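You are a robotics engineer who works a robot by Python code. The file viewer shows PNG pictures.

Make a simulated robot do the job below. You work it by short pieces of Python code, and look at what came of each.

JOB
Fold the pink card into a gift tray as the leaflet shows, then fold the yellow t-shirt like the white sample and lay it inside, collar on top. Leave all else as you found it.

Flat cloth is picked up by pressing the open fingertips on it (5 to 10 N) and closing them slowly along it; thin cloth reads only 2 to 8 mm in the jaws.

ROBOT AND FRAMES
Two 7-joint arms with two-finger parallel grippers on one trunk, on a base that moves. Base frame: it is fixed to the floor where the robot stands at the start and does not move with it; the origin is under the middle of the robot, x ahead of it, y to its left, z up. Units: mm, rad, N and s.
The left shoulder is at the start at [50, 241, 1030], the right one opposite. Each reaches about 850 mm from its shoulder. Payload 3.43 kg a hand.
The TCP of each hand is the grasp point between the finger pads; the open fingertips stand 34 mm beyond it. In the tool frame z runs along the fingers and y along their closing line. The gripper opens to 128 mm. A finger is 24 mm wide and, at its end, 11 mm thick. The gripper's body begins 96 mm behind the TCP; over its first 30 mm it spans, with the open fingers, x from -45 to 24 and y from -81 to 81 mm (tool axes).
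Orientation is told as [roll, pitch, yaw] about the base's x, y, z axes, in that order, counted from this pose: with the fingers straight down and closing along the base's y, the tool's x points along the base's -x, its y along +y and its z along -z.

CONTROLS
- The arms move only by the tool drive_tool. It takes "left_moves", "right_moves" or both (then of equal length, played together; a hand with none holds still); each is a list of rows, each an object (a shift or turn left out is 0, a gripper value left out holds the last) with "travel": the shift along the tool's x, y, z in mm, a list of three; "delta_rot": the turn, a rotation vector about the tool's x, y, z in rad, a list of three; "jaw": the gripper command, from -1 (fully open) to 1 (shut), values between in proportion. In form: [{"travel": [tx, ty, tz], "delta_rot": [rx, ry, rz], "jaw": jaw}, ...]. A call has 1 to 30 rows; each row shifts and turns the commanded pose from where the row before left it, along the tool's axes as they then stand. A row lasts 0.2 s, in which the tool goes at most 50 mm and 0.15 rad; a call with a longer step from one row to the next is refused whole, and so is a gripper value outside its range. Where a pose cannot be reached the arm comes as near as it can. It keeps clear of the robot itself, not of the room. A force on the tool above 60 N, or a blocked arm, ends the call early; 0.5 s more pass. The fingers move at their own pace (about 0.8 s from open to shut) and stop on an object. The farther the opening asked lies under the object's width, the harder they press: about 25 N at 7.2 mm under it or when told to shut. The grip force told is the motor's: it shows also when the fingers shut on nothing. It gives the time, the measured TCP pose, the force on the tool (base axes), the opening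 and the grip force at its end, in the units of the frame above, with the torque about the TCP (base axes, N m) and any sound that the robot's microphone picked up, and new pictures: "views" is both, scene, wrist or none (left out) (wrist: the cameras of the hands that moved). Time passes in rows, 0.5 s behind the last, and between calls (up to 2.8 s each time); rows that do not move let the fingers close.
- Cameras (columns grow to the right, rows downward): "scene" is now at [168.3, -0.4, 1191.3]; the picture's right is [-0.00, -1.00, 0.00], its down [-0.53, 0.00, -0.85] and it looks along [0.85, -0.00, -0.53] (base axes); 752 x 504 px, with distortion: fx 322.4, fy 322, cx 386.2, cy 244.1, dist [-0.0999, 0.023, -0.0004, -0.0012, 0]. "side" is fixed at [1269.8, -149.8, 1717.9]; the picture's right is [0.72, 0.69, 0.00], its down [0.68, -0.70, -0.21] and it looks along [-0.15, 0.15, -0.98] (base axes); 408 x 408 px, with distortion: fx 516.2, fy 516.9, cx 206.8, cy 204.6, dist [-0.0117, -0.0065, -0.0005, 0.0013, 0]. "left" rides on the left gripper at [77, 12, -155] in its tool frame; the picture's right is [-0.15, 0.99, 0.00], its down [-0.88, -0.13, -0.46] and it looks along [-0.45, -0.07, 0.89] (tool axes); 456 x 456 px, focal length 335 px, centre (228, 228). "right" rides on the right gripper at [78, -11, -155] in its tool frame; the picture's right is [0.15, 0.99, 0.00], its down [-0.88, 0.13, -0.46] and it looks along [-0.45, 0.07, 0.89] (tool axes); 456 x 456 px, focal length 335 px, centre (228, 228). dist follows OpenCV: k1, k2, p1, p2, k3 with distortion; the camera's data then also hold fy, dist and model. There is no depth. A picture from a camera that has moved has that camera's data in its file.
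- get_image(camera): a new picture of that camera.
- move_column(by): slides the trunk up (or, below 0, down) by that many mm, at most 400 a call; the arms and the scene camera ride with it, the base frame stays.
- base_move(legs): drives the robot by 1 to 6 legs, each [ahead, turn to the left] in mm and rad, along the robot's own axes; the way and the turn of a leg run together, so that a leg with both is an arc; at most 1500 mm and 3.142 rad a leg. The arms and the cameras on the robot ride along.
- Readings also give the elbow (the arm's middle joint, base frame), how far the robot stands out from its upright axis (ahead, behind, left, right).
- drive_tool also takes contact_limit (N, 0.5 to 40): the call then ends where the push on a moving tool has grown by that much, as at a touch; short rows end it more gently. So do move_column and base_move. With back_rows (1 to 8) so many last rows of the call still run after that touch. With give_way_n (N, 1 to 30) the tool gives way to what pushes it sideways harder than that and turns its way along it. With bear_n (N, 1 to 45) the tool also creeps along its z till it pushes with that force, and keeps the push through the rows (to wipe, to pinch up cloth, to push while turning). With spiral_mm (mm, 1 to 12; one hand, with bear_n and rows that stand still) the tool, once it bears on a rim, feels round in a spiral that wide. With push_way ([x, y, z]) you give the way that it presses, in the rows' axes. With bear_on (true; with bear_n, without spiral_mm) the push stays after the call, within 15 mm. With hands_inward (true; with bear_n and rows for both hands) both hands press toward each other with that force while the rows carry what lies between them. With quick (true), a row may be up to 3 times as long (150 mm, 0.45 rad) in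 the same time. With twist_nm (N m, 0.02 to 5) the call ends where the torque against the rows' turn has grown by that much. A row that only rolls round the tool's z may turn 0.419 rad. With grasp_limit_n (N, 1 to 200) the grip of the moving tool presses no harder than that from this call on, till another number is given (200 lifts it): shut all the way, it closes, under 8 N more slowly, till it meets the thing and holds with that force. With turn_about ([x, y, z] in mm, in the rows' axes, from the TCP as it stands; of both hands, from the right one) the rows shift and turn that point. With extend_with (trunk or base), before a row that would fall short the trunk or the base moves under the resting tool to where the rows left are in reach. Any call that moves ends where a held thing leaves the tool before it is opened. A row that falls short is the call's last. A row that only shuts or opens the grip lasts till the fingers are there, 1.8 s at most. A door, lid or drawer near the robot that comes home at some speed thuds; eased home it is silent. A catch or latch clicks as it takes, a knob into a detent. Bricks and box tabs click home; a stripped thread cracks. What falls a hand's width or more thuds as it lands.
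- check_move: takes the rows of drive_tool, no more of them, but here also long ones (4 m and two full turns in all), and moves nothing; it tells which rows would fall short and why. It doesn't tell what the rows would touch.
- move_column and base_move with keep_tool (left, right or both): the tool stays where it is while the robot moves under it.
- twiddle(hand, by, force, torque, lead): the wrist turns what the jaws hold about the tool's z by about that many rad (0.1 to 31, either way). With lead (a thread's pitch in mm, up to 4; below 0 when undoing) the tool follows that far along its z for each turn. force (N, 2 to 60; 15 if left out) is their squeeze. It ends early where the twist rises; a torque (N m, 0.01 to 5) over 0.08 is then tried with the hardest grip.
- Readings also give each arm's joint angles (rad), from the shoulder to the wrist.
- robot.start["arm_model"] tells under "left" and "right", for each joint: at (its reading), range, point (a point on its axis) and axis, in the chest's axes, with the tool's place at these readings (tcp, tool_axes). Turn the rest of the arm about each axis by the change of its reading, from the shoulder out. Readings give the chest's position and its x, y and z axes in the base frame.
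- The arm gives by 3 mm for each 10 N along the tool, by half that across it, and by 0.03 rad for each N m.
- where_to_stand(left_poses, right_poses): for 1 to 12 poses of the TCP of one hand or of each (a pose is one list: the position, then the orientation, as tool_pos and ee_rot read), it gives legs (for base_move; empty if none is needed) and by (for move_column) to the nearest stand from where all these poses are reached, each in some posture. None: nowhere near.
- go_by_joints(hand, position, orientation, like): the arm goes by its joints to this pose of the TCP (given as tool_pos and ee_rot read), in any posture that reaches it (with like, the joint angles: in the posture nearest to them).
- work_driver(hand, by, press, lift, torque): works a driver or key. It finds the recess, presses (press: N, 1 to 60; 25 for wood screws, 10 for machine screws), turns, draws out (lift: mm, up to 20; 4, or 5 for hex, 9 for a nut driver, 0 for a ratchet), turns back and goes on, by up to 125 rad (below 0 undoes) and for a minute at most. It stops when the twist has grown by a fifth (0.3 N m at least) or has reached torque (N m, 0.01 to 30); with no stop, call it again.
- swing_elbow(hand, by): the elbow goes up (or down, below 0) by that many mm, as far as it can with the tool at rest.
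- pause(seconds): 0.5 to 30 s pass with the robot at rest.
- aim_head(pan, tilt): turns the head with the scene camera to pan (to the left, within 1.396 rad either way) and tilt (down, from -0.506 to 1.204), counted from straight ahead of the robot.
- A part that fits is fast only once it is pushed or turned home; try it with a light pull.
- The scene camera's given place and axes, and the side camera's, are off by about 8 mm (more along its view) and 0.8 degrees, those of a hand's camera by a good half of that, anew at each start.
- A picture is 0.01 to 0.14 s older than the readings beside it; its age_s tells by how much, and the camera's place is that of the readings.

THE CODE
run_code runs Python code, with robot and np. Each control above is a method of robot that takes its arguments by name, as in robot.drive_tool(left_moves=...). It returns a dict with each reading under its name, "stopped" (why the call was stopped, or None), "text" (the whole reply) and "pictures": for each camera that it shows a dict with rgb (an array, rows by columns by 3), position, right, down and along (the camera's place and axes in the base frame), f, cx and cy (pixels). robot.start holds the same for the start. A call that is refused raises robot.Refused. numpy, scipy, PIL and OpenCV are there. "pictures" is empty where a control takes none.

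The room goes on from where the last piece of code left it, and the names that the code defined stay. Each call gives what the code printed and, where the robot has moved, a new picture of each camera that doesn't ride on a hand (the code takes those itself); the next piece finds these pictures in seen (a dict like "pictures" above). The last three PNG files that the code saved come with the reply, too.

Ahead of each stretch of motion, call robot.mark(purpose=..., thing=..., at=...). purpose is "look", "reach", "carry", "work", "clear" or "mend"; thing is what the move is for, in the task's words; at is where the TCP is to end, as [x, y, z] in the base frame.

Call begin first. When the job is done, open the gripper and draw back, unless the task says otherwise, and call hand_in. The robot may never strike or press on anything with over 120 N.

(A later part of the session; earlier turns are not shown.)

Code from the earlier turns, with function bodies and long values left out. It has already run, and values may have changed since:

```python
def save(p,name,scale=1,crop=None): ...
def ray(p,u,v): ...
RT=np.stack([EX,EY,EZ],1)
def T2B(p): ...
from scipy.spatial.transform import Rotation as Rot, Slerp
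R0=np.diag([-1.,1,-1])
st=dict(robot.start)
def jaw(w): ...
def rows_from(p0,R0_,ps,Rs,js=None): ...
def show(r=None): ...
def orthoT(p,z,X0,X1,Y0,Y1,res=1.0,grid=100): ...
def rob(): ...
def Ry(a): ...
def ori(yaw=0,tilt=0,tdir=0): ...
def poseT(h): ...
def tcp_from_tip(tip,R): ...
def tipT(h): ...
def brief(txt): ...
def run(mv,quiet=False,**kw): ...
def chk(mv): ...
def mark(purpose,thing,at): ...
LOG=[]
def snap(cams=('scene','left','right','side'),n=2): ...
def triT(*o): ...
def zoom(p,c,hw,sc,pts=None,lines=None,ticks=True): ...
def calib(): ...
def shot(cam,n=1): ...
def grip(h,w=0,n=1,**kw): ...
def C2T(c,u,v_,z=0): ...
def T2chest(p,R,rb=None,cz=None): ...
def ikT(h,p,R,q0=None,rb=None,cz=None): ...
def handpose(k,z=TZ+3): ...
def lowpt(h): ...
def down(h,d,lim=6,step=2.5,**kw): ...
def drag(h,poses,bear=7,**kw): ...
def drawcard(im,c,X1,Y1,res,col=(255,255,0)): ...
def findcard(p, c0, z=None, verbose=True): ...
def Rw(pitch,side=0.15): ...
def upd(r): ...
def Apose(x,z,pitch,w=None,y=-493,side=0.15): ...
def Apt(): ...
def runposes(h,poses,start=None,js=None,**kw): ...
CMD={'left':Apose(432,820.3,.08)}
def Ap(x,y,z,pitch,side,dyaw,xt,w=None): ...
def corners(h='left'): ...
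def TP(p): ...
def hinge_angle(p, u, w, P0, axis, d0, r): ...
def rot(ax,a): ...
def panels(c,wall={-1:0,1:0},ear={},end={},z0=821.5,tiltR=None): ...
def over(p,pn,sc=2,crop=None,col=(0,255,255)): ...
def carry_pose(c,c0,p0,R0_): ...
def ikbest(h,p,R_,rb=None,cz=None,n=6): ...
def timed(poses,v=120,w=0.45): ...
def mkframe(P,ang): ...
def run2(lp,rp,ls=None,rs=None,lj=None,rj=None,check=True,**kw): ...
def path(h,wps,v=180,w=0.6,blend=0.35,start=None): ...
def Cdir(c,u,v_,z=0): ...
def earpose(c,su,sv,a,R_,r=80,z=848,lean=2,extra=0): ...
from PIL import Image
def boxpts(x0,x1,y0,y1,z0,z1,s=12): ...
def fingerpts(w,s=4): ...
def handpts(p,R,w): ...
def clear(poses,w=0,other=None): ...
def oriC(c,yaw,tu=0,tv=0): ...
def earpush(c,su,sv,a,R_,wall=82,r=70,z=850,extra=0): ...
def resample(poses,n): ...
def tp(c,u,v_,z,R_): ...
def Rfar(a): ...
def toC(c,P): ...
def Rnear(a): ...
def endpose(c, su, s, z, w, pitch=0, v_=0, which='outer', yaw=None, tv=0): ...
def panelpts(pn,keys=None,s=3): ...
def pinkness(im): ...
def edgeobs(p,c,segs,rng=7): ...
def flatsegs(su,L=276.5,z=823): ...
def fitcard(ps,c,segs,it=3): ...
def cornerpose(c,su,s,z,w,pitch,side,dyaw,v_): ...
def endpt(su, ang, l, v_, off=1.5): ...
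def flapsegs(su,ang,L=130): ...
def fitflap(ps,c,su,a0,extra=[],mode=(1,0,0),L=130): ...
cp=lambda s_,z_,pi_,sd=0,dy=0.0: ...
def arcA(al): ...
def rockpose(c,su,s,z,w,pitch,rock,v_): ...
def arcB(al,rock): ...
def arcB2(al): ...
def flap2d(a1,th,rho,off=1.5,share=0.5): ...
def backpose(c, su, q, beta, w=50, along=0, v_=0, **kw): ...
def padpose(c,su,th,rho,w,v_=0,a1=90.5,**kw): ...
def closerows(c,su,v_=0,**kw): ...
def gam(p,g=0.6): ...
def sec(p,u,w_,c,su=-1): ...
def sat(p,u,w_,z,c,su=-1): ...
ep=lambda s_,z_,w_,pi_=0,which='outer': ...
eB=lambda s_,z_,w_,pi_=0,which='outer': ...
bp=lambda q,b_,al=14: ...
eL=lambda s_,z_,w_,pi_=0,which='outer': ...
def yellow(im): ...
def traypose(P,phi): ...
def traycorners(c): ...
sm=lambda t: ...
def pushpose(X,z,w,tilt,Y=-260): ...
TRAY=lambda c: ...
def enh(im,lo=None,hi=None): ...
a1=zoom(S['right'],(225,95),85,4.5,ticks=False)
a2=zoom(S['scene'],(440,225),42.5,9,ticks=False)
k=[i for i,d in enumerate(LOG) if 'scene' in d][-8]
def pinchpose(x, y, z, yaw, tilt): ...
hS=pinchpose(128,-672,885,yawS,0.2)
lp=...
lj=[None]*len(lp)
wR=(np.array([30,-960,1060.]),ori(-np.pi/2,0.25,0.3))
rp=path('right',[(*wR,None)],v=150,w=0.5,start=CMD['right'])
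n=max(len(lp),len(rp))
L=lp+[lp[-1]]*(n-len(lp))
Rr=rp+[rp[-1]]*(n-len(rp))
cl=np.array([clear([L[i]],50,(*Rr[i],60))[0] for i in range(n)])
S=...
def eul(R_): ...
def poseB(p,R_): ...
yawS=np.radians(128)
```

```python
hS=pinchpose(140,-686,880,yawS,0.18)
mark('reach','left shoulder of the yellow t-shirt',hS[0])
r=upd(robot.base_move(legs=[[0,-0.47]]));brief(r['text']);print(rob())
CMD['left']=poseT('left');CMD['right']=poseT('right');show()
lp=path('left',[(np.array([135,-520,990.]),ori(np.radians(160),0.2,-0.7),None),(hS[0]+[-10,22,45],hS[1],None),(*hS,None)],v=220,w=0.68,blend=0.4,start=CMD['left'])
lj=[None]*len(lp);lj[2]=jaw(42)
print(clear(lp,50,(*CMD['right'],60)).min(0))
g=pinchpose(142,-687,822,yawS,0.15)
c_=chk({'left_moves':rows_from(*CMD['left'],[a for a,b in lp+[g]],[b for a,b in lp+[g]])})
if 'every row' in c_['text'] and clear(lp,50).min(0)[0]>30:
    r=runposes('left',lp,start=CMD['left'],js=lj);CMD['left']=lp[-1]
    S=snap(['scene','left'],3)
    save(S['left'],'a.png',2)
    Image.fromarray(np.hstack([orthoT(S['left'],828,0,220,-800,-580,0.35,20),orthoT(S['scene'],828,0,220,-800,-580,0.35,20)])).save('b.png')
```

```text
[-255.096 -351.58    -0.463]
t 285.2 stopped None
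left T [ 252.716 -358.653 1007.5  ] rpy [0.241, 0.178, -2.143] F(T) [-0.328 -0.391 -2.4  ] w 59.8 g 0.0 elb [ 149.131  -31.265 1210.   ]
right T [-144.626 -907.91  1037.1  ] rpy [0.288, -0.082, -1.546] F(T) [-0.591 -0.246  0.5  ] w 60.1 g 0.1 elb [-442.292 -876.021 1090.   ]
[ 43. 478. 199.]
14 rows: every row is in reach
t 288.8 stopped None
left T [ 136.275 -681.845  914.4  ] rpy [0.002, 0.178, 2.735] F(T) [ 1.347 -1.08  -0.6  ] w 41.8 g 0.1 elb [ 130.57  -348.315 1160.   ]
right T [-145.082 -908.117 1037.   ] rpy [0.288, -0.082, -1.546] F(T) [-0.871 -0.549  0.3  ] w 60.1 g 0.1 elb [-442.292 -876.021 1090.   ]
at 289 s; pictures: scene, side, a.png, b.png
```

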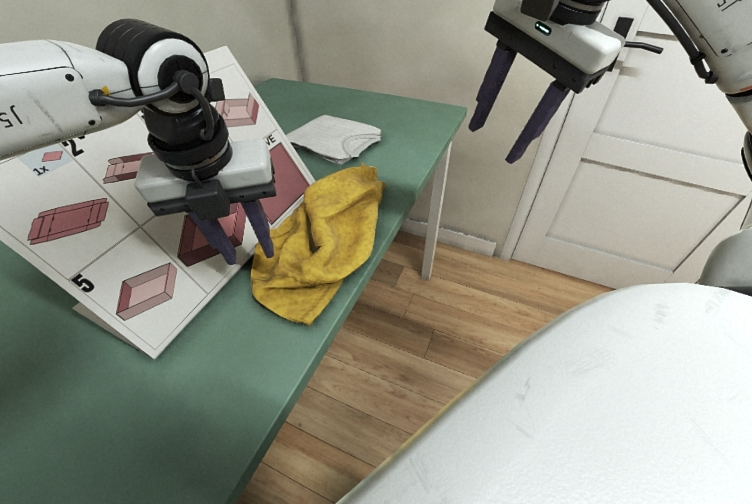

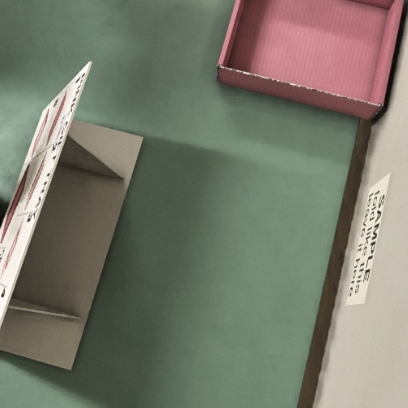

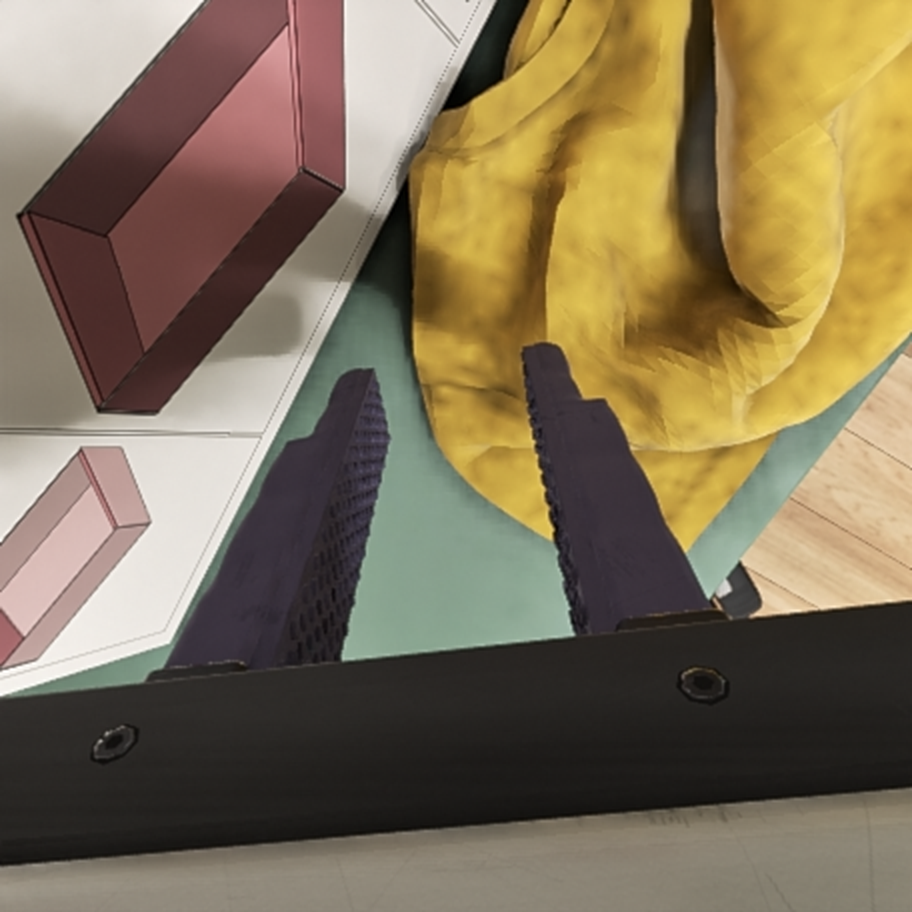

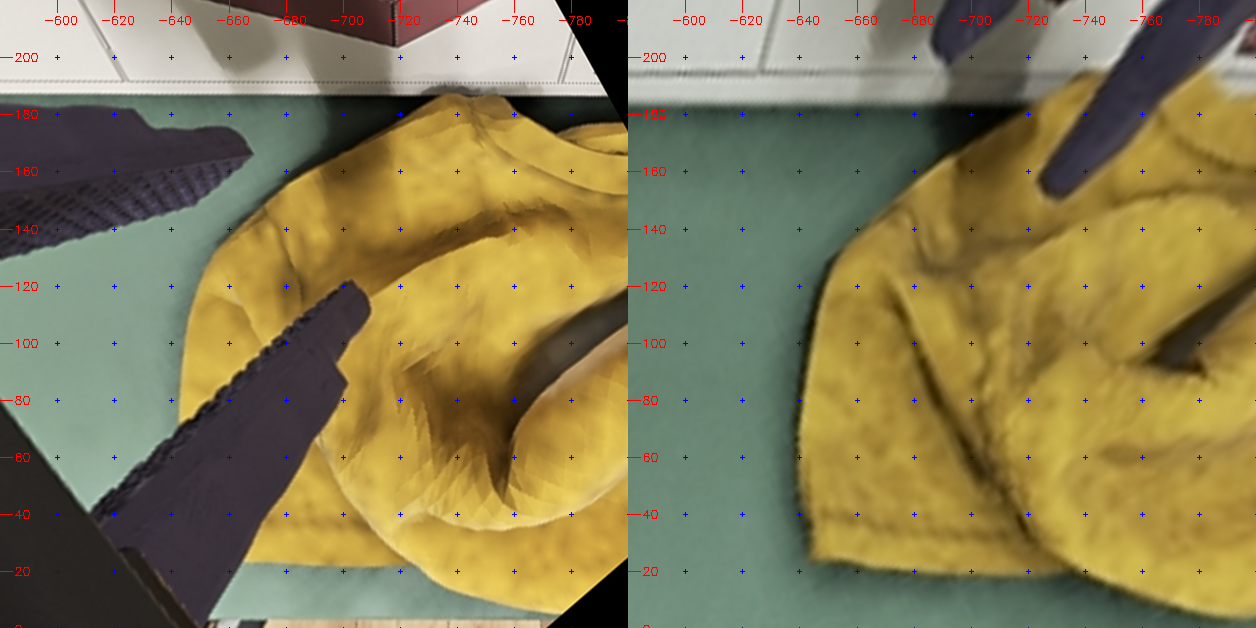

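```python
yawS=np.radians(125)
g=pinchpose(143,-685,825.5,yawS,0.1);print(clear([g],36))
lp=path('left',[(g[0]+[0,0,12],g[1],None),(*g,None)],v=70,w=0.5,start=CMD['left'])
r=runposes('left',lp,start=CMD['left'],js=[jaw(36)]+[None]*(len(lp)-1),grasp_limit_n=200,quiet=True)
def pinchrows(w0,n0=4,step=6):
    return [{}]*n0+[{'jaw':jaw(w_)} for w_ in np.arange(w0-step,11,-step)]+[{'jaw':1.0}]+[{}]*3
show()
r=run({'left_moves':pinchrows(36)},bear_n=7)
print(lowpt('left')[0])
S=snap(['scene','left'],2);save(S['left'],'a.png',1.6)
```

```text
[[ 17. 774. 999.]]
t 290.5 stopped None
left T [ 140.224 -682.754  860.7  ] rpy [0.004, 0.101, 2.679] F(T) [ 0.748 -1.55   2.3  ] w 35.9 g 0.1 elb [ 127.751 -363.873 1126.   ]
right T [-145.082 -908.117 1037.1  ] rpy [0.288, -0.082, -1.546] F(T) [-1.03  -0.006 -0.5  ] w 60.1 g 0.0 elb [-442.292 -876.021 1090.   ]
t 298.4 stopped None
left T [ 139.727 -684.078  857.7  ] rpy [0.004, 0.101, 2.679] F(T) [ 0.487 -0.152  7.3  ] w 2.9 g 7.6 elb [ 127.27 -364.75 1123.  ]
right T [-145.433 -907.925 1037.3  ] rpy [0.288, -0.082, -1.546] F(T) [-1.069  0.129 -0.5  ] w 60.1 g 0.1 elb [-442.292 -876.021 1090.   ]
left_mean force [0.55, -0.31, 6.59]
right_mean force [-0.97, -0.41, -0.44]
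[ 144.987 -670.066  822.614]
at 298 s; pictures: scene, side, a.png
```

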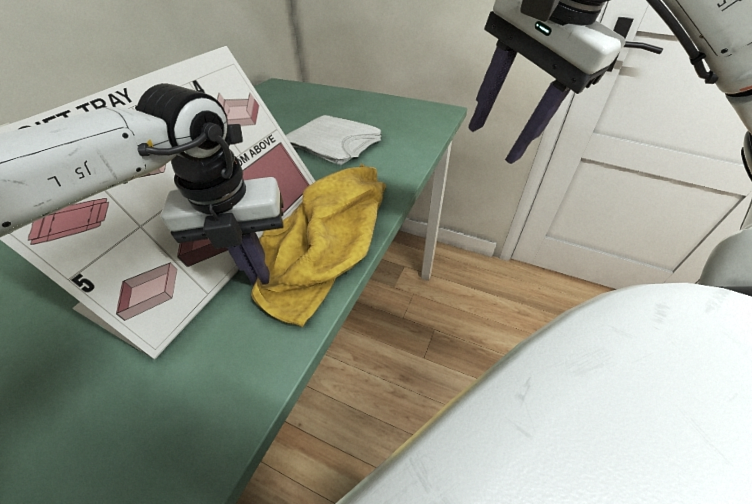

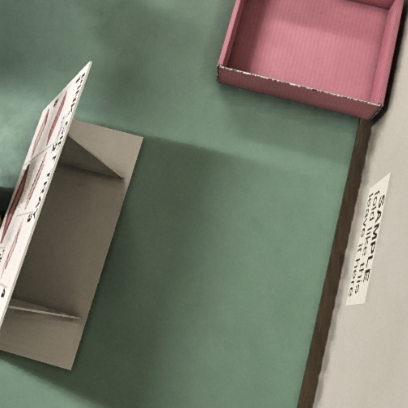

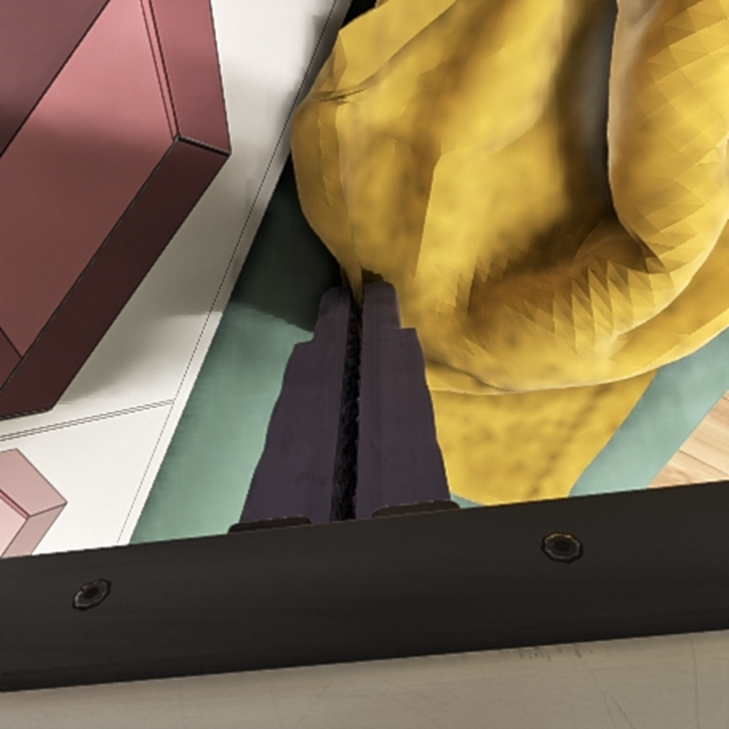

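```python
p0,R0_=poseT('left');CMD['left']=(p0-[0,0,2.5],R0_)
R1=pinchpose(0,0,0,np.radians(122),0.3)[1]
lp=path('left',[(p0+[-8,3,40],R0_,None),(np.array([100,-680,990.]),R1,None)],v=130,w=0.5,blend=0.4,start=CMD['left'])
print(clear(lp,3).T[0])
mark('carry','yellow t-shirt (lift to let it hang)',[60,-620,1360])
r=runposes('left',lp,start=CMD['left'],js=[1.0]+[None]*(len(lp)-1));CMD['left']=lp[-1]
S=snap(['scene','left'],2);save(S['left'],'a.png',1.6)
```

```text
[ 35.  48.  66.  85. 105. 120. 128.]
t 300.9 stopped None
left T [ 100.684 -679.799  988.9  ] rpy [-0.007, 0.295, 2.634] F(T) [-0.313 -1.197 -0.9  ] w 2.9 g 7.0 elb [ 126.372 -328.914 1204.   ]
right T [-145.082 -908.117 1037.1  ] rpy [0.288, -0.082, -1.546] F(T) [-2.003  0.299 -0.2  ] w 60.1 g 0.1 elb [-442.292 -876.021 1090.   ]
at 302 s; pictures: scene, side, a.png
```

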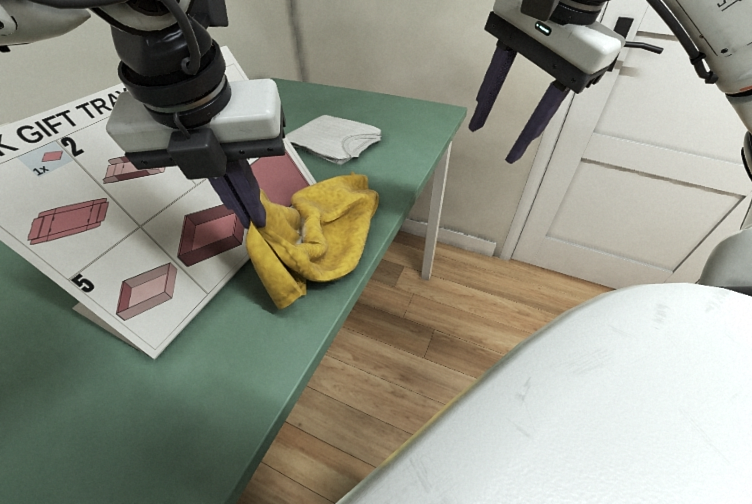

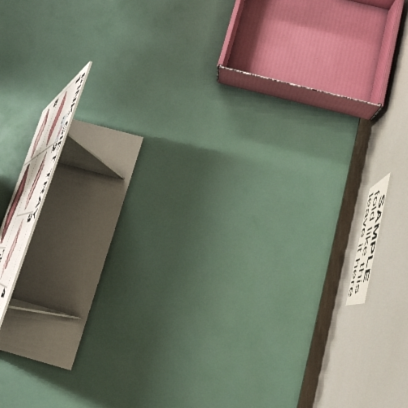

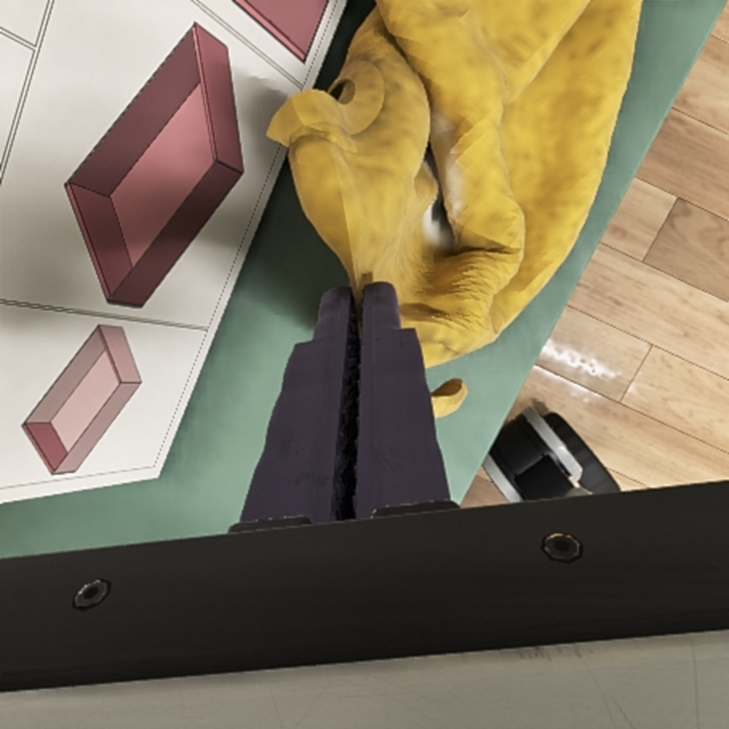

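```python
Rup=ori(np.radians(90-26.5),0.75,np.radians(-40-26.5))   # after turning back: closing line along X, leaning forward and right
tipup=np.array([120,-560,1195.])
lp=path('left',[(np.array([100,-660,1110.]),ori(np.radians(95),0.5,np.radians(-60)),None),(tcp_from_tip(tipup,Rup),Rup,None)],v=170,w=0.55,blend=0.5,start=CMD['left'])
print(clear(lp,3).min(0))
c_=chk({'left_moves':rows_from(*CMD['left'],[a for a,b in lp],[b for a,b in lp])})
if 'every row' in c_['text']:
    r=runposes('left',lp,start=CMD['left'],quiet=True)
    r=upd(robot.move_column(by=148));brief(r['text'])
    r=upd(robot.base_move(legs=[[0,-rob()[2]]]));brief(r['text'])
    mark('look','yellow t-shirt',poseT('left')[0])
    r=upd(robot.aim_head(pan=0.0,tilt=0.75));print(rob());show()
    CMD['left']=poseT('left');CMD['right']=poseT('right')
    S=snap(['scene','left','right','side'],2);save(S['left'],'a.png',1.6)
```

```text
[133. 606. 999.]
12 rows: every row is in reach
[-253.525 -352.668    0.002]
t 311.1 stopped None
left T [ 154.594 -356.91  1366.8  ] rpy [-0.62, 0.447, 1.929] F(T) [ 2.746  0.434 -2.   ] w 2.9 g 7.1 elb [  11.697   15.491 1410.   ]
right T [  91.042 -801.3   1185.   ] rpy [0.288, -0.082, -1.086] F(T) [-0.933  0.169  0.   ] w 60.1 g 0.0 elb [-189.187 -905.171 1238.   ]
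at 314 s; pictures: scene, side, a.png
```

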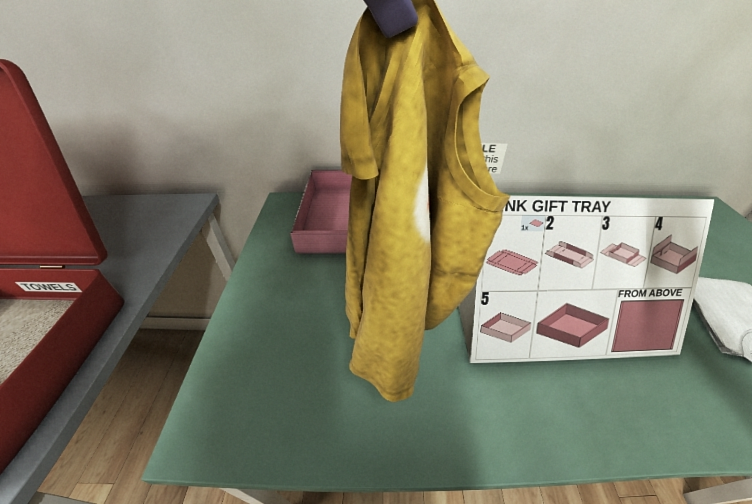

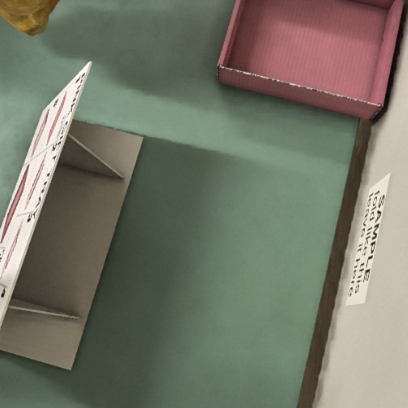

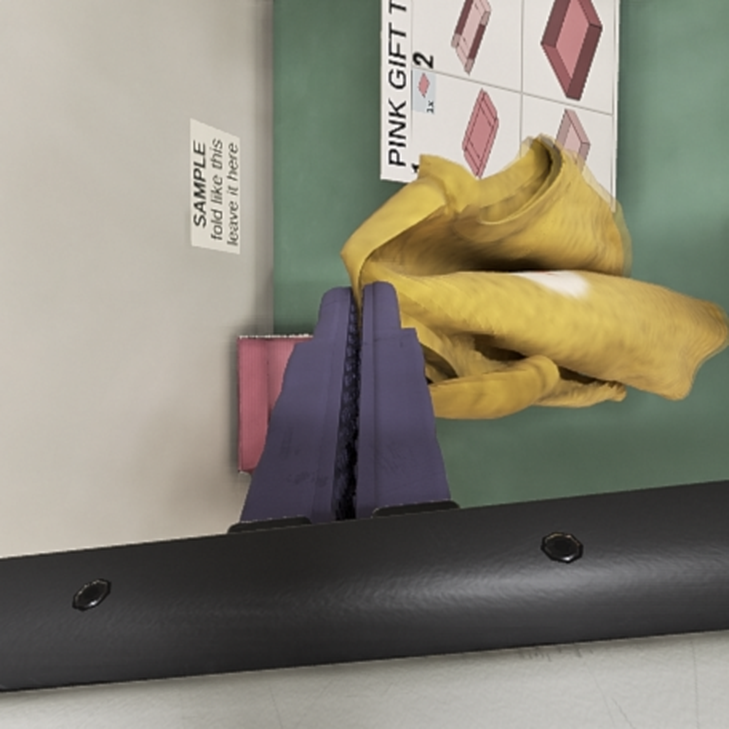

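```python
S=snap(['scene','left','side'],1)
S_2=snap(['scene','left'],1)
print('diff',np.abs(S['scene']['rgb'].astype(float)-S_2['scene']['rgb']).max(-1).__gt__(40).sum(),np.abs(S['scene']['rgb'].astype(float)-seen['scene']['rgb']).max(-1).__gt__(40).sum())
Image.fromarray(zoom(S['scene'],(440,230),125,3.6)).save('a.png')
Image.fromarray(zoom(S['left'],(320,160),110,4)).save('b.png')
print(TP(S['scene'])['position'],TP(S['left'])['position'],TP(S['side'])['position'])
```

```text
diff 0 0
[ -87.327 -359.705 1368.078] [  54.511 -359.086 1501.519] [ 576.765 -804.309 1712.602]
at 314 s; pictures: a.png, b.png
```

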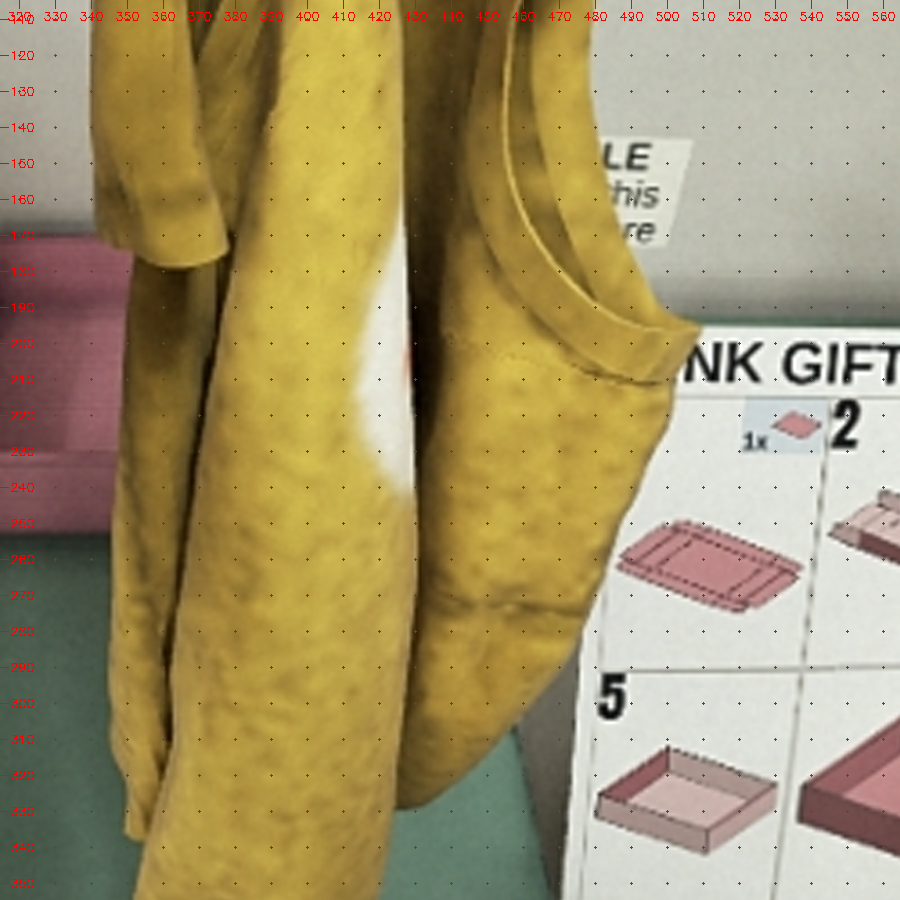

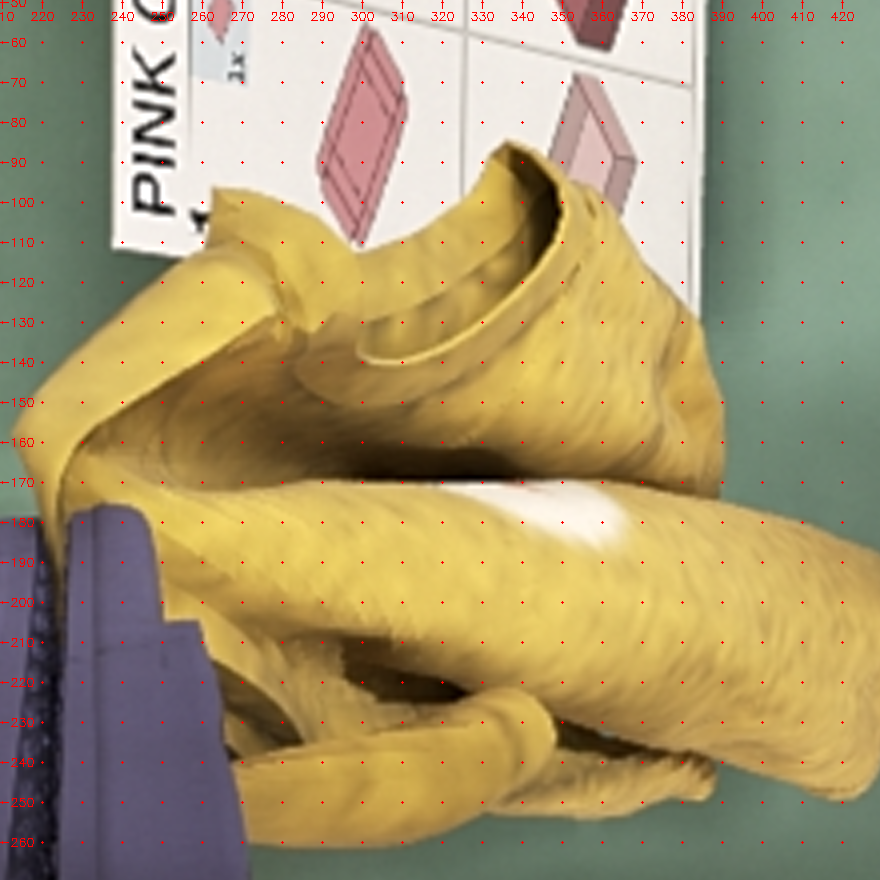

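```python
for nm,a,b in[('collar2',(509,196),(336,85)),('neck2',(501,212),(356,98)),('S2',(477,275),(380,129)),('armhole',(434,272),(375,163)),('collar1',(488,80),(263,97)),('sleeve',(428,329),(390,172)),('cuffL',(378,173),(348,235)),('hem',(400,401),(455,205)),('hemL',(353,337),(386,246))]:
    try: print(nm,triT((S['scene'],*a),(S['left'],*b)))
    except Exception as e: print(e);break
print(tipT('left'))
```

```text
collar2 (array([ 152.705, -473.312, 1208.148]), [0.1, 0.1])
neck2 (array([ 137.37 , -462.07 , 1201.418]), [0.9, 0.9])
S2 (array([ 133.893, -453.345, 1123.47 ]), [2.6, 2.6])
armhole (array([ 138.871, -413.998, 1122.992]), [2.0, 2.0])
collar1 (array([ 171.009, -439.78 , 1301.699]), [0.3, 0.3])
sleeve (array([ 145.694, -418.716, 1005.876]), [1.1, 1.1])
cuffL (array([ 129.914, -350.57 , 1243.953]), [5.1, 5.1])
hem (array([  73.853, -378.081,  951.395]), [2.4, 2.4])
hemL (array([ 155.423, -316.947,  971.446]), [0.0, 0.0])
[ 172.446 -371.561 1341.847]
at 314 s; pictures: none, as the robot has not moved
```

```python
Rg=ori(-np.pi/2,np.radians(70),np.pi/2);print(Rg)
tipg=np.array([135,-433,1126.])
pre=(tcp_from_tip(tipg-65*Rg[:,2],Rg),Rg)
rp=path('right',[(np.array([118,-660,1160.]),ori(-np.pi/2,0.6,1.45),None),(*pre,None)],v=180,w=0.65,blend=0.5,start=CMD['right'])
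print(clear(rp,56,(*CMD['left'],3)).min(0))
c_=chk({'right_moves':rows_from(*CMD['right'],[a for a,b in rp]+[tcp_from_tip(tipg,Rg)],[b for a,b in rp]+[Rg])})
if 'every row' in c_['text']:
    mark('reach','second shoulder of the yellow t-shirt',tcp_from_tip(tipg,Rg))
    r=runposes('right',rp,start=CMD['right'],js=[jaw(54)]+[None]*(len(rp)-1),grasp_limit_n=200);CMD['right']=rp[-1]
    S=snap(['scene','left','right'],2)
    Image.fromarray(zoom(S['right'],(228,170),150,3)).save('a.png')
    Image.fromarray(zoom(S['scene'],(480,250),100,4)).save('b.png')
```

```text
[[-0.     1.     0.   ]
 [ 0.342  0.     0.94 ]
 [ 0.94   0.    -0.342]]
[141. 712. 210.]
13 rows: every row is in reach
t 317.9 stopped None
left T [ 154.498 -357.086 1366.5  ] rpy [-0.62, 0.447, 1.929] F(T) [ 2.427  0.267 -1.2  ] w 2.9 g 7.0 elb [  11.697   15.491 1410.   ]
right T [ 133.74  -525.743 1159.7  ] rpy [-0.002, 1.22, -1.07] F(T) [ 1.209 -2.372 -0.3  ] w 54.1 g 0.0 elb [-127.958 -895.376 1245.   ]
at 318 s; pictures: scene, side, a.png, b.png
```

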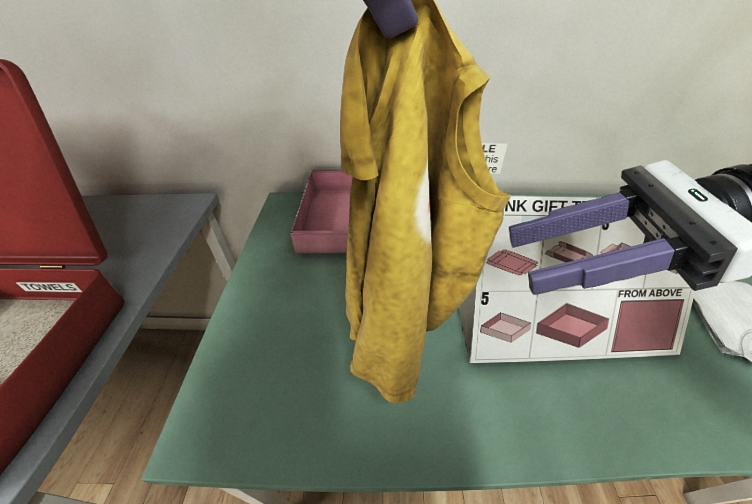

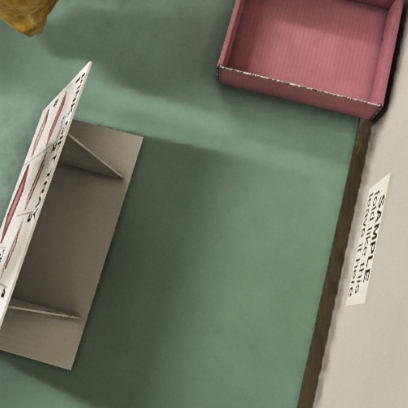

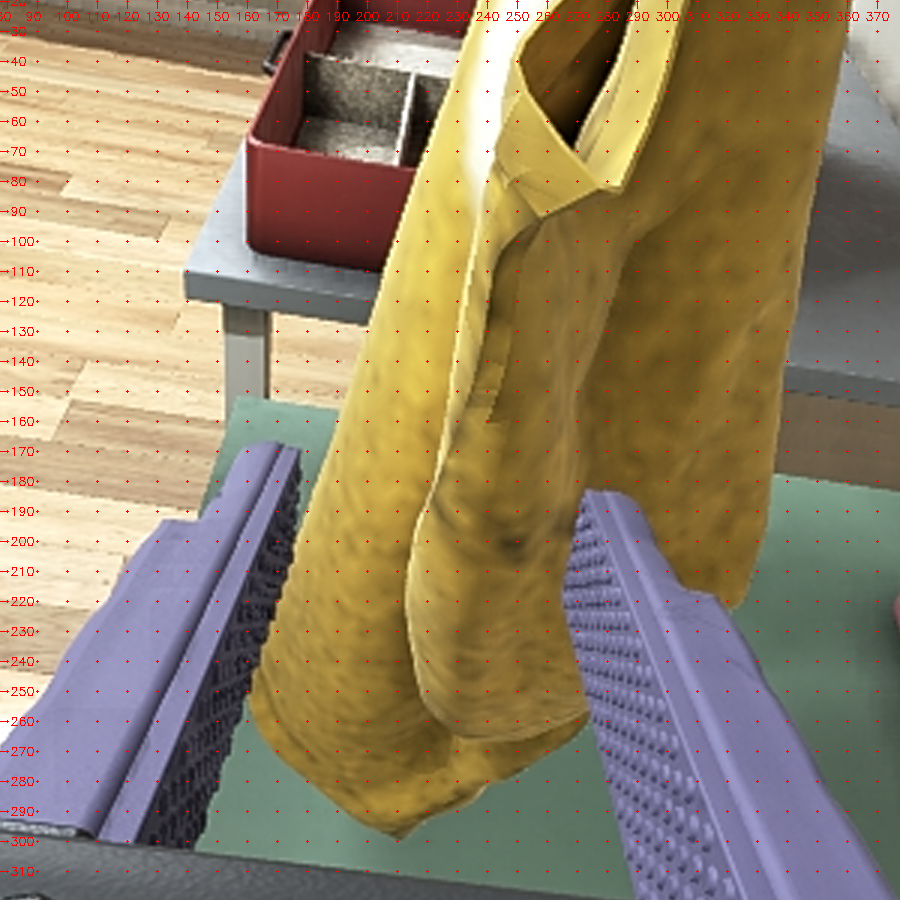

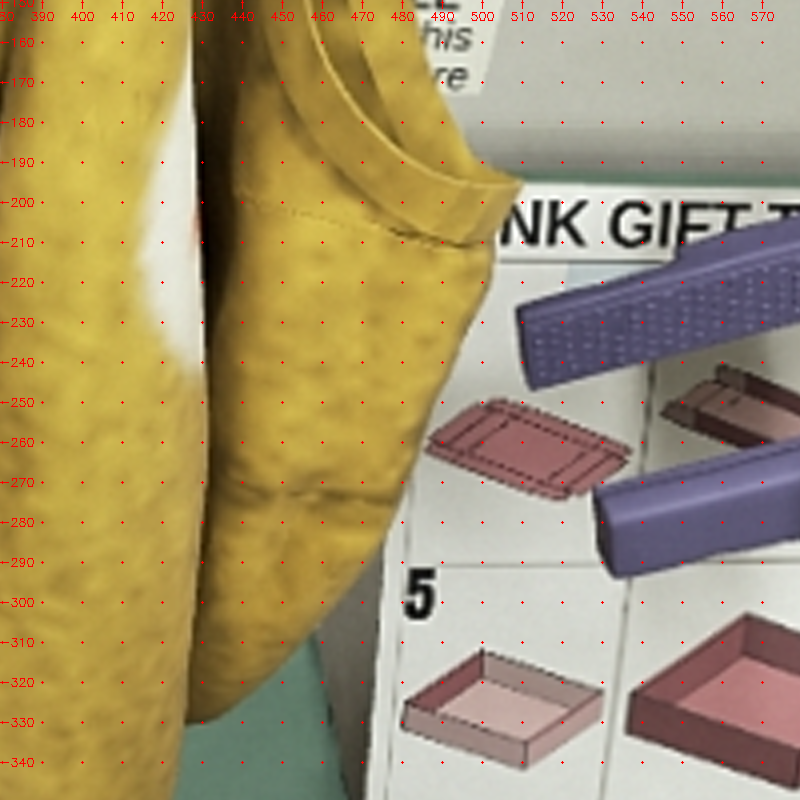

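```python
def onY(p,u,w_,Y):
    o,d=ray(TP(p),u,w_);return o+d*(Y-o[1])/d[1]
for q,Y in[((221,187),-452),((235,196),-455),((250,201),-450),((268,195),-430),((243,150),-458),((258,92),-464),((284,82),-473)]:print(q,onY(S['right'],*q,Y).round(0))
print(triT((S['scene'],509,196),(S['right'],283,82)),triT((S['scene'],501,212),(S['right'],257,92)),triT((S['scene'],478,275),(S['right'],233,195)))
tipg=np.array([146,-431,1127.]);g=(tcp_from_tip(tipg,Rg),Rg)
rp=path('right',[(g[0]-42*Rg[:,2],Rg,None),(*g,None)],v=80,w=0.5,blend=0.4,start=CMD['right'])
r=runposes('right',rp,start=CMD['right'],js=[jaw(62)]+[None]*(len(rp)-1));CMD['right']=rp[-1]
S=snap(['scene','right'],1)
Image.fromarray(np.hstack([zoom(S['right'],(228,170),130,3,ticks=False),zoom(S['scene'],(480,250),97.5,4,ticks=False)])).save('a.png')
```

```text
(221, 187) [ 134. -452. 1120.]
(235, 196) [ 145. -455. 1115.]
(250, 201) [ 158. -450. 1108.]
(268, 195) [ 175. -430. 1100.]
(243, 150) [ 143. -458. 1158.]
(258, 92) [ 144. -464. 1200.]
(284, 82) [ 155. -473. 1211.]
(array([ 153.499, -472.963, 1209.511]), [1.4, 1.4]) (array([ 142.775, -465.015, 1199.018]), [1.1, 1.1]) (array([ 141.582, -459.129, 1117.884]), [2.1, 2.1])
t 319.6 stopped None
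left T [ 154.45  -357.173 1366.6  ] rpy [-0.62, 0.447, 1.929] F(T) [ 2.339  0.315 -1.2  ] w 2.9 g 7.5 elb [  11.697   15.491 1410.   ]
right T [ 144.467 -462.64  1138.9  ] rpy [0.0, 1.22, -1.07] F(T) [ 1.88  -2.397  0.1  ] w 62.0 g 0.1 elb [ -82.599 -879.17  1249.   ]
at 320 s; pictures: scene, side, a.png
```

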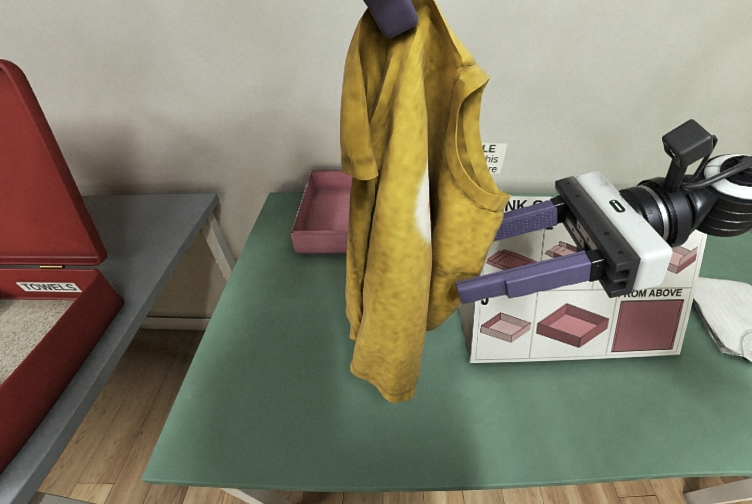

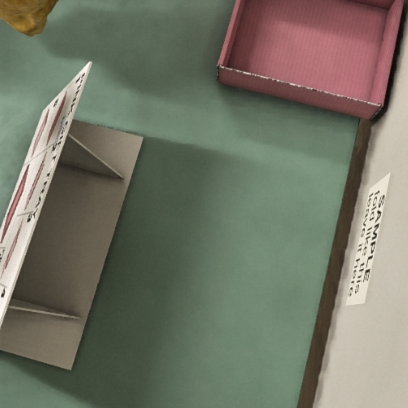

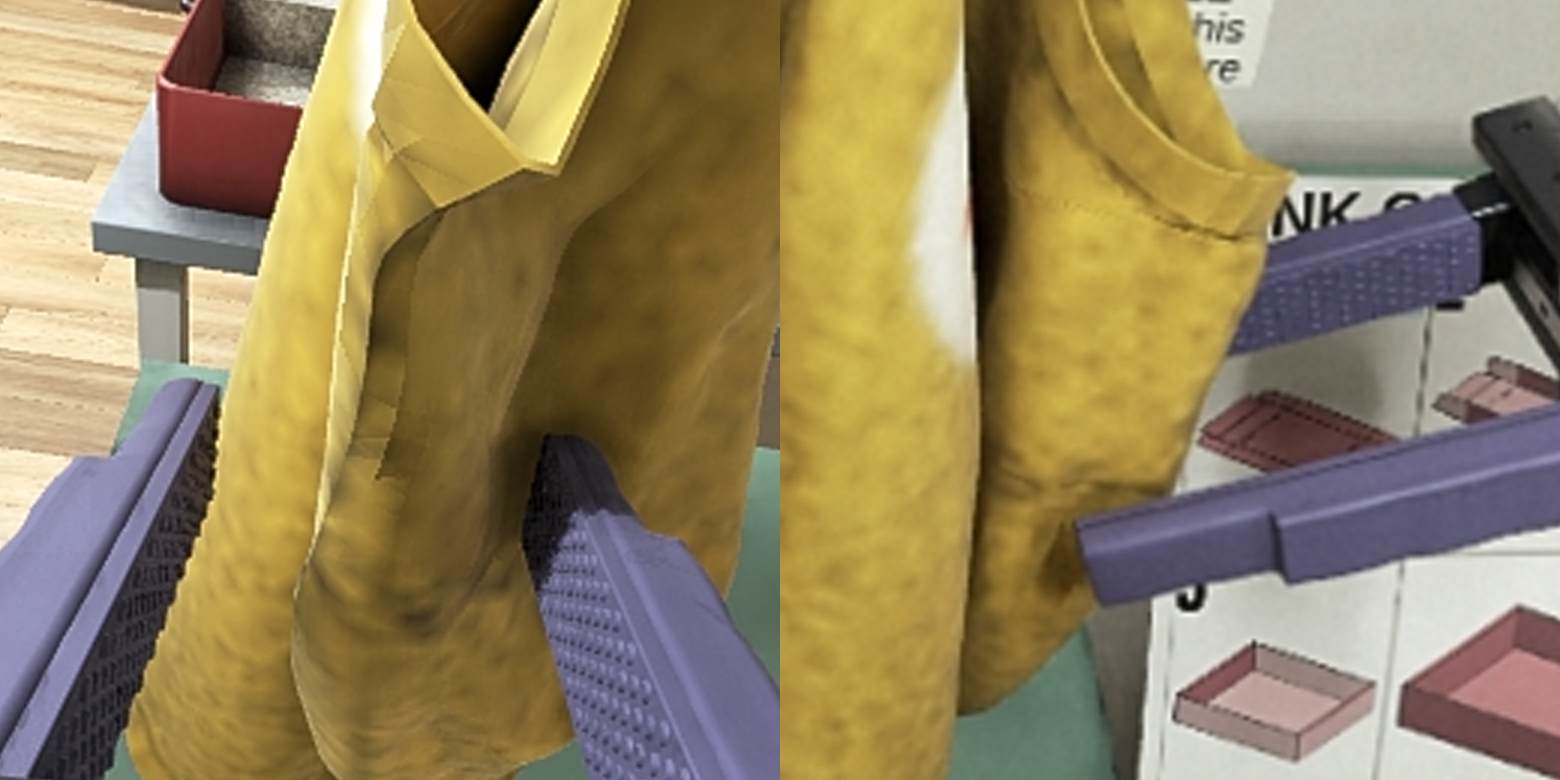

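```python
r=run({'right_moves':[{'jaw':jaw(40)},{'jaw':jaw(20)},{'jaw':1.0},{}]})
def shoulders(X,z,tilt,half=120,lean=0.35,Yc=-260):
    RL=Ry(-tilt)@ori(np.pi/2,lean,-np.pi/2);RR=Ry(-tilt)@ori(-np.pi/2,lean-0.1,np.pi/2)
    return (tcp_from_tip([X,Yc+half,z],RL),RL),(tcp_from_tip([X,Yc-half,z-8],RR),RR)
gl,gr=shoulders(215,1285,0.65)
print(gl[1][:,2],gr[1][:,2])
ml=(tcp_from_tip([190,-262,1318],Slerp([0,1],Rot.from_matrix([CMD['left'][1],gl[1]]))(0.5).as_matrix()),Slerp([0,1],Rot.from_matrix([CMD['left'][1],gl[1]]))(0.5).as_matrix())
Rm_=Slerp([0,1],Rot.from_matrix([Rg,gr[1]]))(0.5).as_matrix();mr=(tcp_from_tip([178,-425,1190],Rm_),Rm_)
n=14;ss=np.cumsum(np.r_[0.4,0.8,np.ones(n-4),0.8,0.4]);ss/=ss[-1]
def bez(a,m,b,ss):
    c_=2*m[0]-0.5*(a[0]+b[0]);SL=Slerp([0,1],Rot.from_matrix([a[1],b[1]]))
    return [((1-s)**2*a[0]+2*s*(1-s)*c_+s*s*b[0],SL(s).as_matrix()) for s in np.clip(ss,0,1)]
lp=bez(CMD['left'],ml,gl,ss);rp=bez(CMD['right'],mr,gr,ss)
print('pinch distance',[int(np.linalg.norm(a[0]+34*a[1][:,2]-b[0]-34*b[1][:,2])) for a,b in zip(lp,rp)])
print(np.array([clear([b],3,(*a,3))[0] for a,b in zip(lp,rp)]).min(0))
if st['right_grip_width']>1:
    mark('work','yellow t-shirt (spread by its shoulders)',gr[0])
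    r=run2(lp,rp,CMD['left'],CMD['right'])
    S=snap(['scene','left','right','side'],1)
    Image.fromarray(np.hstack([S['left']['rgb'],S['right']['rgb']])).save('a.png')
```

```text
t 326.0 stopped None
left T [ 154.498 -357.086 1366.5  ] rpy [-0.62, 0.447, 1.929] F(T) [ 2.387  0.403 -1.3  ] w 2.9 g 6.7 elb [  11.697   15.491 1410.   ]
right T [ 144.538 -463.135 1138.9  ] rpy [0.0, 1.22, -1.07] F(T) [ 1.41  -1.798  0.2  ] w 3.1 g 6.4 elb [ -82.599 -879.17  1249.   ]
left_mean force [1.86, 1.43, -1.26]
right_mean force [2.12, -0.88, 0.11]
[ 0.568 -0.343 -0.748] [ 0.586  0.247 -0.771]
pinch distance [222, 217, 213, 209, 207, 207, 207, 209, 212, 217, 222, 229, 236, 240]
[125. 585. 159.]
14 rows: every row is in reach
t 329.8 stopped None
left T [ 195.234 -129.251 1310.6  ] rpy [-0.679, 0.276, 1.855] F(T) [ 1.101 -0.489 -0.6  ] w 2.9 g 6.7 elb [ -68.12   154.969 1308.   ]
right T [ 193.105 -388.602 1303.3  ] rpy [0.663, 0.199, -0.918] F(T) [ 0.056  0.311 -0.1  ] w 3.1 g 6.6 elb [ -70.844 -720.29  1477.   ]
at 332 s; pictures: scene, side, a.png
```

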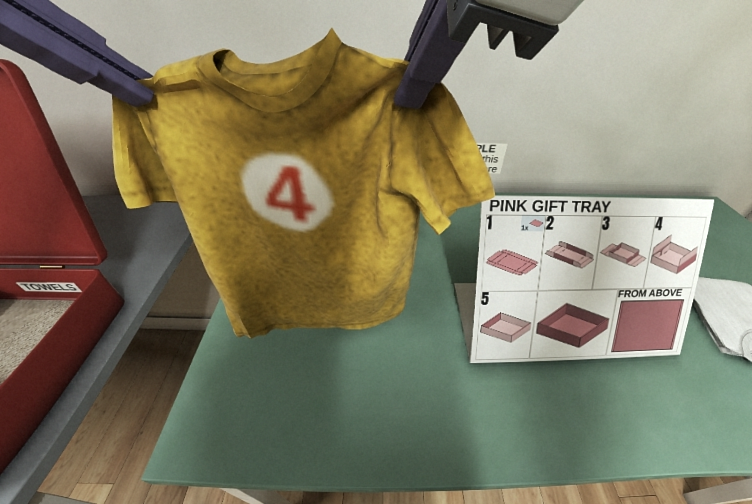

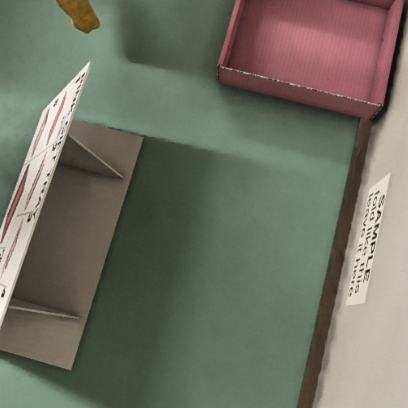

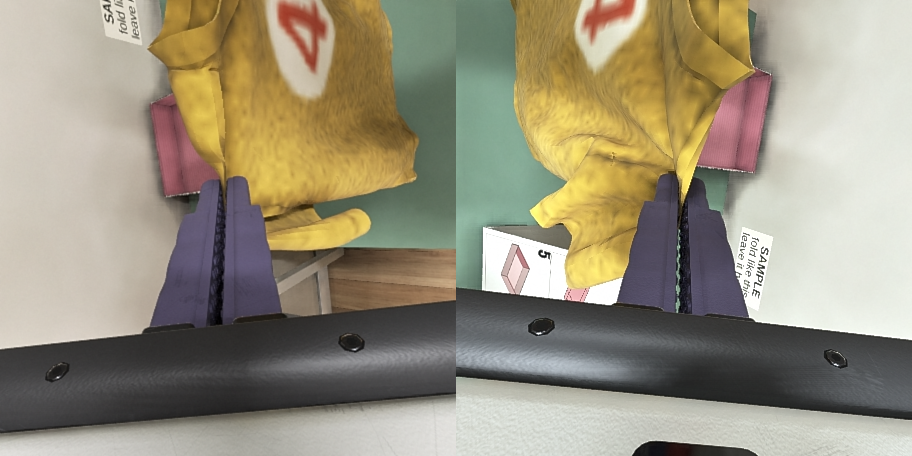

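```python
Image.fromarray(zoom(S['scene'],(305,190),200,2.4,ticks=False)).save('a.png')
for nm,obs in[('hemL',[('scene',236,336),('left',415,179)]),('cuffL in',[('scene',128,208),('left',368,214)]),('cuffR near',[('scene',440,234),('right',531-456,211)]),('cuffR top',[('scene',494,196),('right',568-456,283)]),('collarR',[('scene',333,28),('right',755-456,71)]),('collarL',[('scene',213,54),('left',149,47)]),('hemR',[('scene',402,318),('side',88,33)]),('hemR2',[('scene',402,318),('side',99,26)])]:
    print(nm,triT(*[(S[c],u,w_) for c,u,w_ in obs]))
def onX(p,u,w_,X):
    o,d=ray(TP(p),u,w_);return o+d*(X-o[0])/d[0]
for q in[(236,336),(300,328),(360,329),(402,318)]:print(q,[onX(S['scene'],*q,X).round(0) for X in(190,215,240)])
print(tipT('left'), tipT('right'))
Image.fromarray(zoom(S['side'],(80,30),40,10)).save('b.png')
```

```text
hemL (array([ 192.549, -119.287,  911.323]), [1.2, 1.2])
cuffL in (array([ 162.117, -110.706, 1192.818]), [3.8, 3.8])
cuffR near (array([ 168.763, -418.825, 1149.205]), [0.1, 0.1])
cuffR top (array([ 189.875, -472.771, 1182.701]), [1.9, 1.9])
collarR (array([ 196.705, -320.641, 1332.221]), [0.9, 0.9])
collarL (array([ 218.024, -216.31 , 1316.714]), [5.1, 5.1])
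hemR (array([ 245.743, -386.317,  892.963]), [6.9, 6.9])
hemR2 (array([ 255.077, -377.574,  890.273]), [17.9, 17.9])
(236, 336) [array([ 190., -120.,  914.]), array([215., -98., 873.]), array([240., -77., 832.])]
(300, 328) [array([ 190., -230.,  940.]), array([ 215., -219.,  901.]), array([ 240., -207.,  863.])]
(360, 329) [array([ 190., -323.,  938.]), array([ 215., -320.,  899.]), array([ 240., -317.,  861.])]
(402, 318) [array([ 190., -387.,  967.]), array([ 215., -389.,  931.]), array([ 240., -392.,  895.])]
[ 214.535 -140.885 1285.143] [ 212.99  -380.201 1277.032]
at 332 s; pictures: a.png, b.png
```

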